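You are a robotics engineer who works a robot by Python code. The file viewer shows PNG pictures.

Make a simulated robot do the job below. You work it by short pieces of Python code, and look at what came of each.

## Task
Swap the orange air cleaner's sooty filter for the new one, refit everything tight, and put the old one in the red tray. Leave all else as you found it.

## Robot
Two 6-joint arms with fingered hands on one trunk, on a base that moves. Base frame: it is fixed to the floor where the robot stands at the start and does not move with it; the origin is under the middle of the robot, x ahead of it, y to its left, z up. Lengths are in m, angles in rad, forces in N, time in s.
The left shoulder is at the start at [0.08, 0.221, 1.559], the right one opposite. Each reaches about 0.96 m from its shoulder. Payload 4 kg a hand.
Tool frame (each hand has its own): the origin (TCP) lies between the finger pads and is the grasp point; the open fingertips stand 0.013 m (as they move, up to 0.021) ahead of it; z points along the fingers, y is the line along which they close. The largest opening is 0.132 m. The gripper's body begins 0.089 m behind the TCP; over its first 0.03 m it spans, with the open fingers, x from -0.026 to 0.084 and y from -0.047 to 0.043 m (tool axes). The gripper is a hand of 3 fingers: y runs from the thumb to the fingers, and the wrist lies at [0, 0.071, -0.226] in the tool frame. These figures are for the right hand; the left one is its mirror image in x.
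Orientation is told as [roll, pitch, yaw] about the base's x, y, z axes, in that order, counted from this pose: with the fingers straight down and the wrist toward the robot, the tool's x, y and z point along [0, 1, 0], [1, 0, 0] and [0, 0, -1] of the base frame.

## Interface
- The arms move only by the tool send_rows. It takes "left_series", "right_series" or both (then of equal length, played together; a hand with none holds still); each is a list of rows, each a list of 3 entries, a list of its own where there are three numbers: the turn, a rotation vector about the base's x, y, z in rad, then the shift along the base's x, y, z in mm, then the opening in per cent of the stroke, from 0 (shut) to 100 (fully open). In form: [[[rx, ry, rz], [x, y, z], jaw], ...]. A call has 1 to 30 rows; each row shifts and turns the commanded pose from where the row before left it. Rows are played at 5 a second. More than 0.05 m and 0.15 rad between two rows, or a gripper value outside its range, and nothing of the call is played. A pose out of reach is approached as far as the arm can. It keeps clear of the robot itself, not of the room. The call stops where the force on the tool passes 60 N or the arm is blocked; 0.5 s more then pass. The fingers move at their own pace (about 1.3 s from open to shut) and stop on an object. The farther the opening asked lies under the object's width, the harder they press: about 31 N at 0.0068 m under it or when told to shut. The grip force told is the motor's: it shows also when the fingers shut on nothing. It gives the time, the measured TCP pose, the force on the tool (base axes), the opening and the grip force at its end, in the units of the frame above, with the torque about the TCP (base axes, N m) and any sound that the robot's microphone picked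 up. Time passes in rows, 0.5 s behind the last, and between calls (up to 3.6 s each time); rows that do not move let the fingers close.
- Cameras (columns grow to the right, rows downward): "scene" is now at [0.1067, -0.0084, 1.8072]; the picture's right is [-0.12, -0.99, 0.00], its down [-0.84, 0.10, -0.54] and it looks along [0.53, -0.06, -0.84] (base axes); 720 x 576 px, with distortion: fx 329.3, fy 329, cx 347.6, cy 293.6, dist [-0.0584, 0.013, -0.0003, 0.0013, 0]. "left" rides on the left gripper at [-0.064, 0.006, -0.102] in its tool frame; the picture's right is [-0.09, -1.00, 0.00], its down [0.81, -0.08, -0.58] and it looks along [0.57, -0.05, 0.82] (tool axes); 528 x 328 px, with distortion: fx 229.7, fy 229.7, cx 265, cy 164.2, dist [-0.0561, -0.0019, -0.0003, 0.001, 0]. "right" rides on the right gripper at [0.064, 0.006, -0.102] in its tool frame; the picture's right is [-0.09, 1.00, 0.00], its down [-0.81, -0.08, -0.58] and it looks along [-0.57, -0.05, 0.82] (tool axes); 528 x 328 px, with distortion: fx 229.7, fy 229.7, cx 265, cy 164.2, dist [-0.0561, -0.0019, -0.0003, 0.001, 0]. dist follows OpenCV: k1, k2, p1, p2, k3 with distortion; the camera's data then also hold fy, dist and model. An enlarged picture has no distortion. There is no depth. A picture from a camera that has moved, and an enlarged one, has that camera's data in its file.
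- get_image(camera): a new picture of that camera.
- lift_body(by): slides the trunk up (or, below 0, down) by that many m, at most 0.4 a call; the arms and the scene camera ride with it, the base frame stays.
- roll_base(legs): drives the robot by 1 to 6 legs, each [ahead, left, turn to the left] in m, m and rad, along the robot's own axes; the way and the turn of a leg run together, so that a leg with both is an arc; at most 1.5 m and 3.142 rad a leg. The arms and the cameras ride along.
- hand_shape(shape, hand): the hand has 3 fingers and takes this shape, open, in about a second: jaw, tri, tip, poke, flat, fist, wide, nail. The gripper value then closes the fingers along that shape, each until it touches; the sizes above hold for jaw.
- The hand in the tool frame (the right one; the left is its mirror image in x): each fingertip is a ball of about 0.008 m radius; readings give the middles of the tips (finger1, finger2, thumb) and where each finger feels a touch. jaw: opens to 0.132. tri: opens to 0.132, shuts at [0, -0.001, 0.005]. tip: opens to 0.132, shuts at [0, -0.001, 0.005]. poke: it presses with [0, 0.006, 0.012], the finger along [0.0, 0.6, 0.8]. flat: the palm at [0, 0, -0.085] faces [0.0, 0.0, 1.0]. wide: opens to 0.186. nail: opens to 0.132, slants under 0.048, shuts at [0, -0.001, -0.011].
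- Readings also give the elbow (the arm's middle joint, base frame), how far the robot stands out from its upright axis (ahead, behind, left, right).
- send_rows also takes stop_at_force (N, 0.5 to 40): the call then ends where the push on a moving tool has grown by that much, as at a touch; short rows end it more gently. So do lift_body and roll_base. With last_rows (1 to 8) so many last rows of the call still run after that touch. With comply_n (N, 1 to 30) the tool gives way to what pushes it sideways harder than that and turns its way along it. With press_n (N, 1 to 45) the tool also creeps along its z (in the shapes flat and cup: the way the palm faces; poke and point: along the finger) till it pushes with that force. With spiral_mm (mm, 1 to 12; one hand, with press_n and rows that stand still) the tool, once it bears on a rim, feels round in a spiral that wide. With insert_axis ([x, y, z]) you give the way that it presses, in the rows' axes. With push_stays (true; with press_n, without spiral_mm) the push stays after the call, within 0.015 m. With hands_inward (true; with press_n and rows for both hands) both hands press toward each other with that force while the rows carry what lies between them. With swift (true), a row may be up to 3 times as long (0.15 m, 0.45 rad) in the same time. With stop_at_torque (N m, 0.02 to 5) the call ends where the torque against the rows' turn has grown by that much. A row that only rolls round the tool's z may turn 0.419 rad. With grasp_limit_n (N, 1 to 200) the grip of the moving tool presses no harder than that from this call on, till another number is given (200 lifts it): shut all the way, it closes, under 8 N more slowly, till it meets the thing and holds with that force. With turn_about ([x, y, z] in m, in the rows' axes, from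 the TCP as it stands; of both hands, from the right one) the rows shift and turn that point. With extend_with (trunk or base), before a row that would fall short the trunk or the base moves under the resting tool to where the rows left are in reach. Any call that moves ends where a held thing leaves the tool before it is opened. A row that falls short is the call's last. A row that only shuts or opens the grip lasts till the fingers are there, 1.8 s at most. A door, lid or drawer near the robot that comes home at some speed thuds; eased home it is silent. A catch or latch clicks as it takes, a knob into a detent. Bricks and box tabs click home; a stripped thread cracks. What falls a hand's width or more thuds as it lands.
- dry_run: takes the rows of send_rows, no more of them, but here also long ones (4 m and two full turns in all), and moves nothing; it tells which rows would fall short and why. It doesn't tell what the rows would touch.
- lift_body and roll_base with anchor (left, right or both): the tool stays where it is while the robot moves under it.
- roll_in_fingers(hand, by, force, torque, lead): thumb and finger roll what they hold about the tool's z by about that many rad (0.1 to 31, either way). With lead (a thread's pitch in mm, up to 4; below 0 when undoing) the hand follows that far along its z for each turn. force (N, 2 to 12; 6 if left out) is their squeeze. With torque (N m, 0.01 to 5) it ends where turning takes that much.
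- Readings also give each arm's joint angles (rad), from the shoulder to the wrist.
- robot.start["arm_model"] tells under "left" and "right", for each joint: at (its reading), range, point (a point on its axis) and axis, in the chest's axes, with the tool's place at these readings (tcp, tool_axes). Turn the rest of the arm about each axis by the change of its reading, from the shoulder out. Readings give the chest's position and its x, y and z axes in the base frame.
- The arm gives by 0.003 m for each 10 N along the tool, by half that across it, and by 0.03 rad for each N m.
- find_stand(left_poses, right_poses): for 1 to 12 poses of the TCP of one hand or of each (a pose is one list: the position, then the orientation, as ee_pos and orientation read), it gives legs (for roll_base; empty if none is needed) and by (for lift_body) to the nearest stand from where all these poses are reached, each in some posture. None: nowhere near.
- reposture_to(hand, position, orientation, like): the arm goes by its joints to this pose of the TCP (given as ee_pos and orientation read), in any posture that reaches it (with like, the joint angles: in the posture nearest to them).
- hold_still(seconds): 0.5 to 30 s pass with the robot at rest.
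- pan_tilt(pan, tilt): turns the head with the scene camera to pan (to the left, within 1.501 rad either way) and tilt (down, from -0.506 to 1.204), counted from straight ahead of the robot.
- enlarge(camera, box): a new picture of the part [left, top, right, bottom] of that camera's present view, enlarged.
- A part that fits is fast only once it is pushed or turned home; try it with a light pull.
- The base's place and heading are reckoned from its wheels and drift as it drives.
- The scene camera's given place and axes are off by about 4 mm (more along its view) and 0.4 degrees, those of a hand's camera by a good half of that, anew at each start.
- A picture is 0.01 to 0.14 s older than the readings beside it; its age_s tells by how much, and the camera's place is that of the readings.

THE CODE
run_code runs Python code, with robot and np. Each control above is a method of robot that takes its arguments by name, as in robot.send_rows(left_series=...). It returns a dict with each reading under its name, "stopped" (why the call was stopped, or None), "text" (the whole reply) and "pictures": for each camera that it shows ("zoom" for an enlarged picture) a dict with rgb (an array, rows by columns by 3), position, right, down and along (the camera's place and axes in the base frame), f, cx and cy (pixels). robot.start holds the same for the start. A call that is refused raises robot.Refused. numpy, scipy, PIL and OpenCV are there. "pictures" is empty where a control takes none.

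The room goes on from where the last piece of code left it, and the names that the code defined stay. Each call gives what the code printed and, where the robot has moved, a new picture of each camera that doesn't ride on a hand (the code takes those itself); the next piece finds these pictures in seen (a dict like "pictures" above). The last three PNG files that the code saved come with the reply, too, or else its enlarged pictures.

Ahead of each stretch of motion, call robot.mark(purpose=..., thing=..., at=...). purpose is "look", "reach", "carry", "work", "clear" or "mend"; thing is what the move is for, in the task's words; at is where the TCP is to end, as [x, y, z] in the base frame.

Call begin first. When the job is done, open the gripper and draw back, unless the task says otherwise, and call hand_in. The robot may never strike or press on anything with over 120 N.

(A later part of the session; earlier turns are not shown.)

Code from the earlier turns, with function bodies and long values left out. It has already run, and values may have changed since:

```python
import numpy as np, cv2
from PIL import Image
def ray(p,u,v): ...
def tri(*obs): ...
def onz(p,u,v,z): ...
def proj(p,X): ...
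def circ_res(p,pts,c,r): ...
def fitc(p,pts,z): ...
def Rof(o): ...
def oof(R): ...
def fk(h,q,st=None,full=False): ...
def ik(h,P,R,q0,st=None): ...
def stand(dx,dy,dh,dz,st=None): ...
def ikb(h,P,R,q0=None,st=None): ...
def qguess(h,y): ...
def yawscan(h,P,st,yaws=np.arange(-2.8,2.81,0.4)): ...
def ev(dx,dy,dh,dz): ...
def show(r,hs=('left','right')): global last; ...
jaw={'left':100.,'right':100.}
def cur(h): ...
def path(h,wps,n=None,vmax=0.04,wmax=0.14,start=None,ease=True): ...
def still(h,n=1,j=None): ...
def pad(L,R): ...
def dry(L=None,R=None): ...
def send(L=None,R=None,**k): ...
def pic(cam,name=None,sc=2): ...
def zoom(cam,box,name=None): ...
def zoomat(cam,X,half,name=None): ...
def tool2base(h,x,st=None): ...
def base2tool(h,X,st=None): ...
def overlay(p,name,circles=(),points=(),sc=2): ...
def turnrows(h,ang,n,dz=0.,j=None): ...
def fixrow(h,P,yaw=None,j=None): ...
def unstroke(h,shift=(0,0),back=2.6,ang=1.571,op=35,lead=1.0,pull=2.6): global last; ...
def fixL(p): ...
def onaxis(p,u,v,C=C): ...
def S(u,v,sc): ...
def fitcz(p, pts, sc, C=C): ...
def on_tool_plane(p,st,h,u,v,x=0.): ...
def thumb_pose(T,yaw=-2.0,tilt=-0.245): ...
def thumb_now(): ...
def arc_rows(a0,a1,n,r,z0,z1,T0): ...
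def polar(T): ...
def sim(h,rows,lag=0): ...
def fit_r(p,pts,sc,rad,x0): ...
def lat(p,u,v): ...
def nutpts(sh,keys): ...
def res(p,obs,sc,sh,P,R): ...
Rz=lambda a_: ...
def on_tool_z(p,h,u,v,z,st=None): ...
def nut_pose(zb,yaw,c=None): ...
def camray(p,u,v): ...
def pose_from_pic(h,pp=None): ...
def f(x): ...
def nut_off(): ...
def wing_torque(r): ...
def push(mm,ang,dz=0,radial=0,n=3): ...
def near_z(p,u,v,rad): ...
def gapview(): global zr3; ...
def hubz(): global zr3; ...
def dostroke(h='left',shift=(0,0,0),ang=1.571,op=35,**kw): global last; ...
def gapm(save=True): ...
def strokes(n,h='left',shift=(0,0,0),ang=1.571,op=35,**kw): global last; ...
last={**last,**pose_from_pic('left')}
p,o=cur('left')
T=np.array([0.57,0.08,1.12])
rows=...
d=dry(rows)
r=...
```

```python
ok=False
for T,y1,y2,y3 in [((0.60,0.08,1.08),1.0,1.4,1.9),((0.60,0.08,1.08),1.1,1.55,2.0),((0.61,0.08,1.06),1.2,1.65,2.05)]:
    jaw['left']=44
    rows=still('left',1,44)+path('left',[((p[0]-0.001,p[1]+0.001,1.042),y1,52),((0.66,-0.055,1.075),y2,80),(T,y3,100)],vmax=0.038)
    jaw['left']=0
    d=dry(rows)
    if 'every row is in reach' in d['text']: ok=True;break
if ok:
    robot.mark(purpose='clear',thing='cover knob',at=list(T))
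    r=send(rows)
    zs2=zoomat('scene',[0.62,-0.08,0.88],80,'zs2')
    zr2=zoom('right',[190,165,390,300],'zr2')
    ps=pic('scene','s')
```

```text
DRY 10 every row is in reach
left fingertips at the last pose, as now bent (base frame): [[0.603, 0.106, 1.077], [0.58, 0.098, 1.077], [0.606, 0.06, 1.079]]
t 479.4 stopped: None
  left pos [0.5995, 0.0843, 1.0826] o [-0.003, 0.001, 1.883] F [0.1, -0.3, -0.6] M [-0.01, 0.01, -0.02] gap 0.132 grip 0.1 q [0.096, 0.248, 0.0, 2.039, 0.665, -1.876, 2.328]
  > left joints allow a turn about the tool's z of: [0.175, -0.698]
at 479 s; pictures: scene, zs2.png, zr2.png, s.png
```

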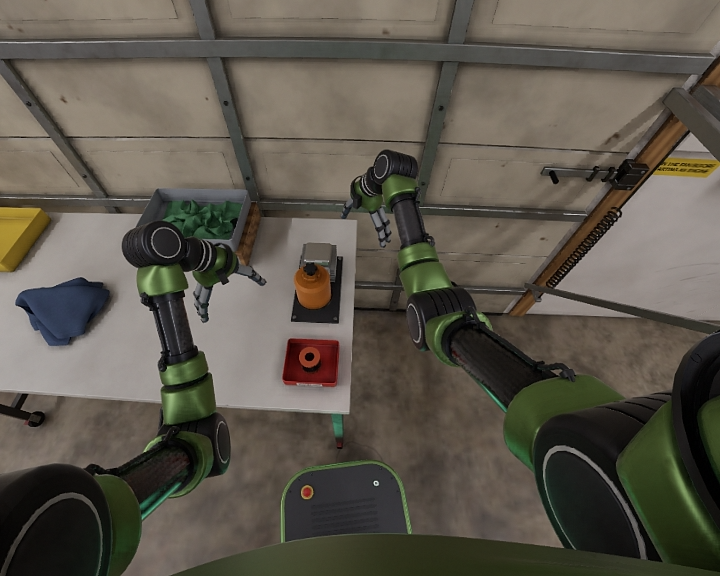

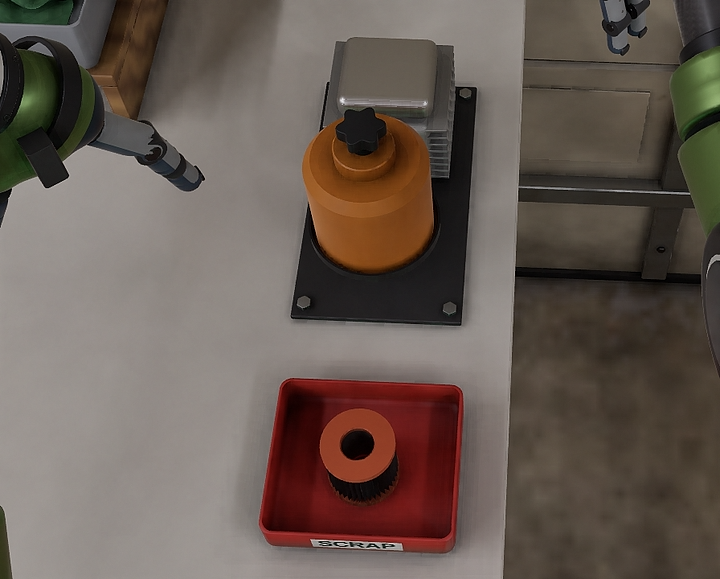

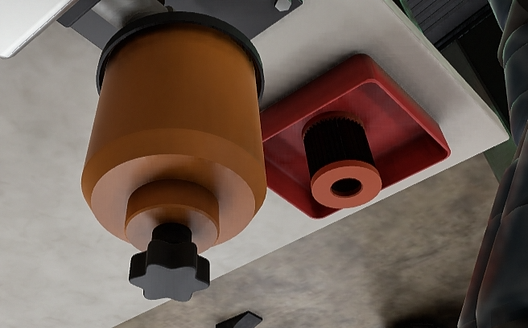

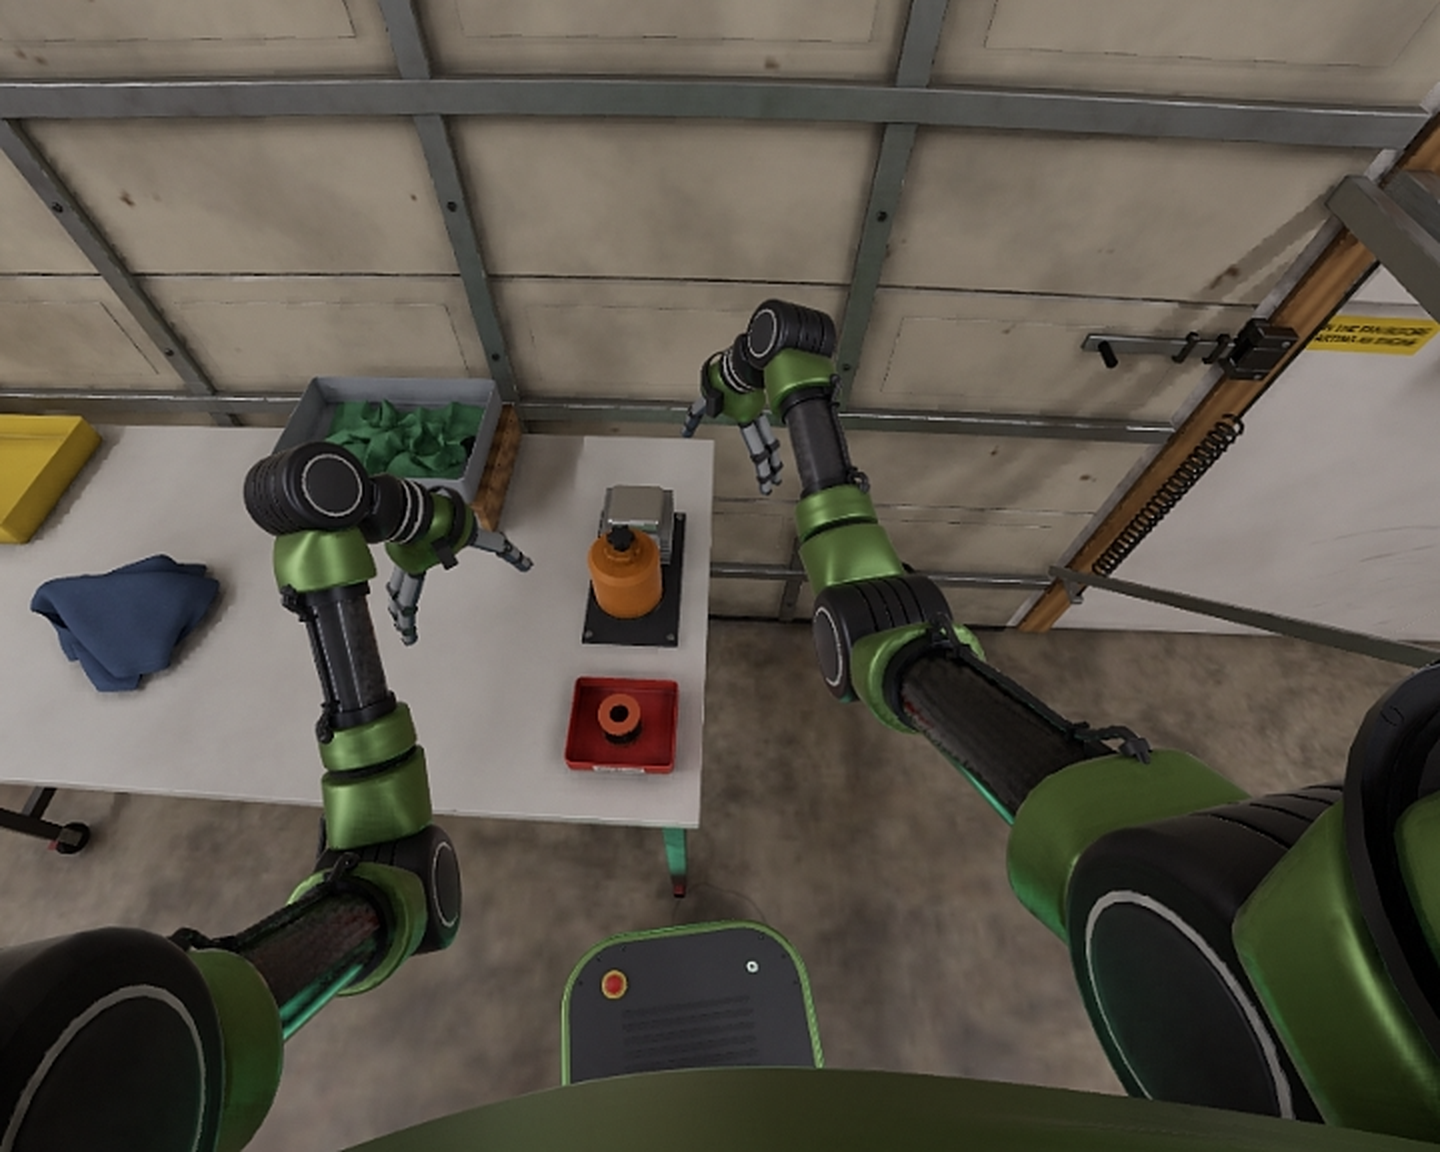

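```python
gapm()
s0=robot.start['pictures']['scene']
Image.fromarray(s0['rgb']).resize((1440,1152),Image.LANCZOS).save('s0.png')
```

```text
v 55.8 129.1 boss 0.9882 hub 0.9897 gap mm 1.52
at 479 s; pictures: gap.png, s0.png
```

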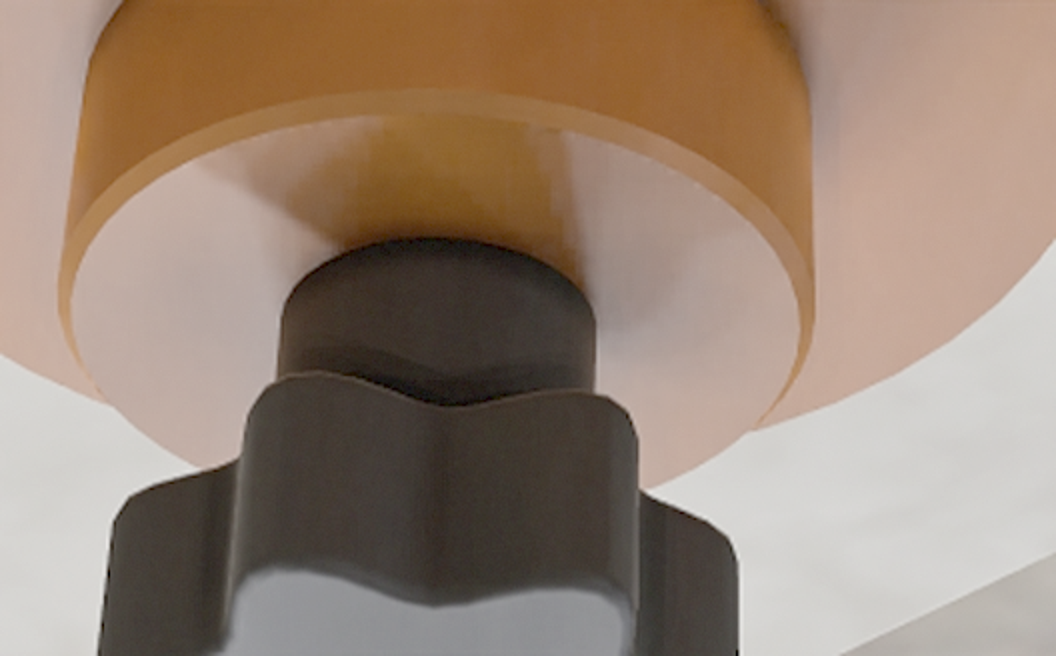

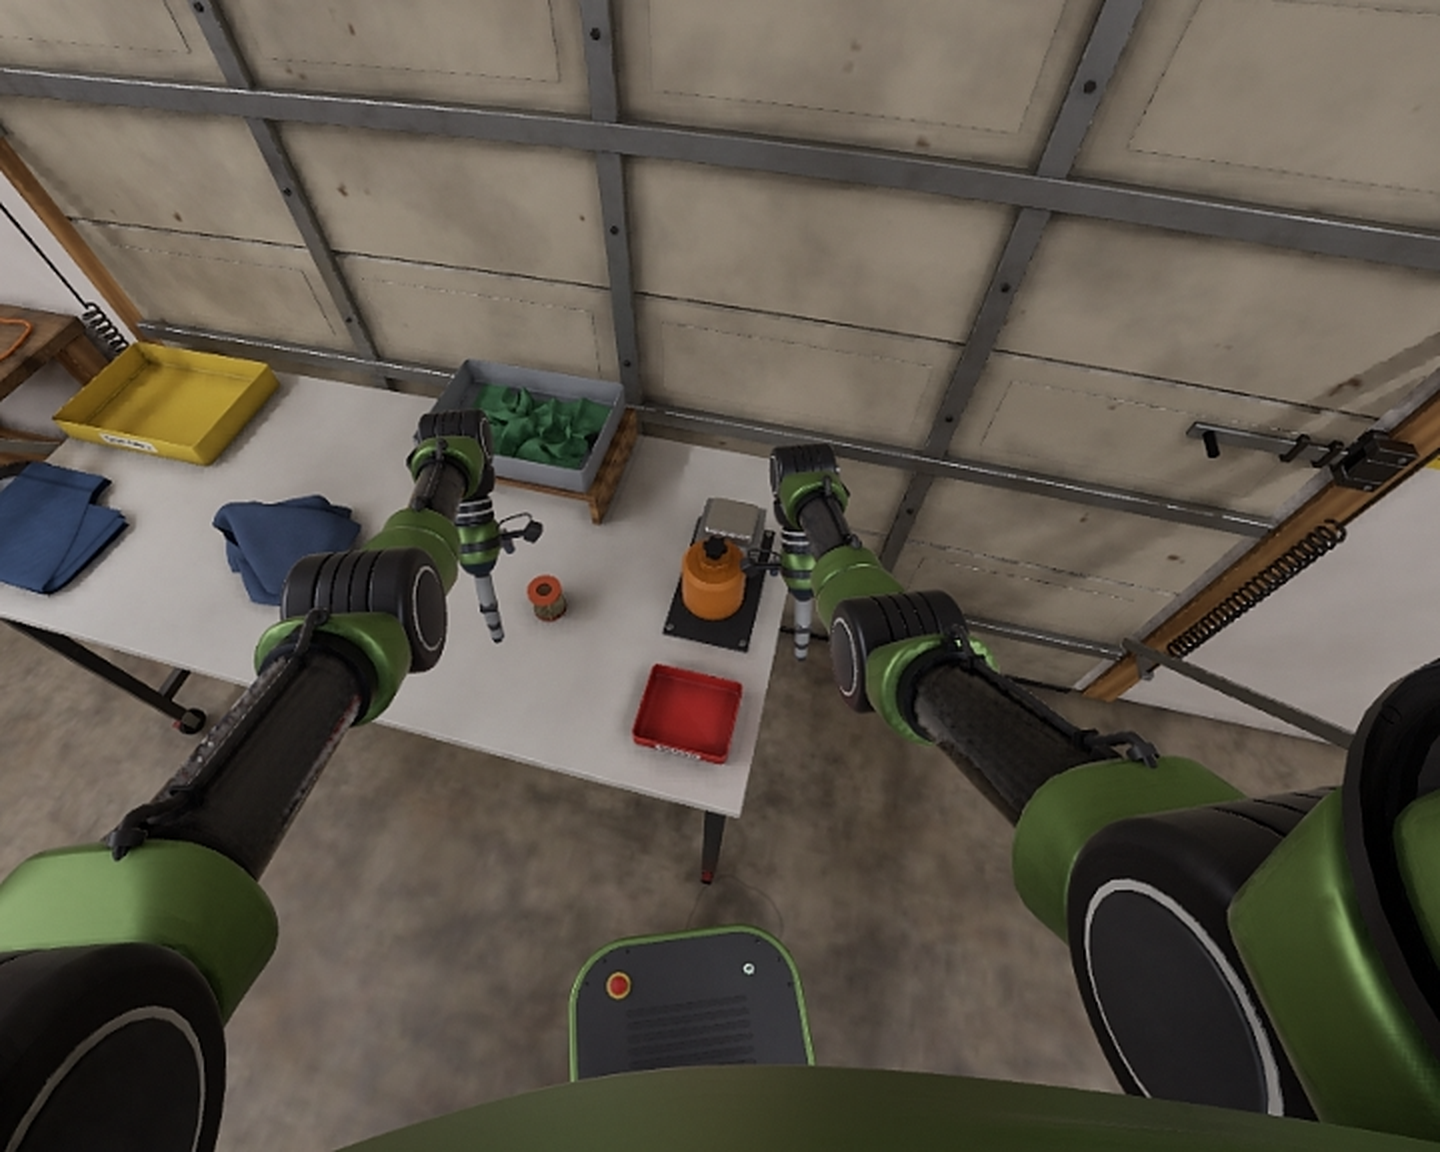

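Request:
hand_in()

```text
Handed in.
```

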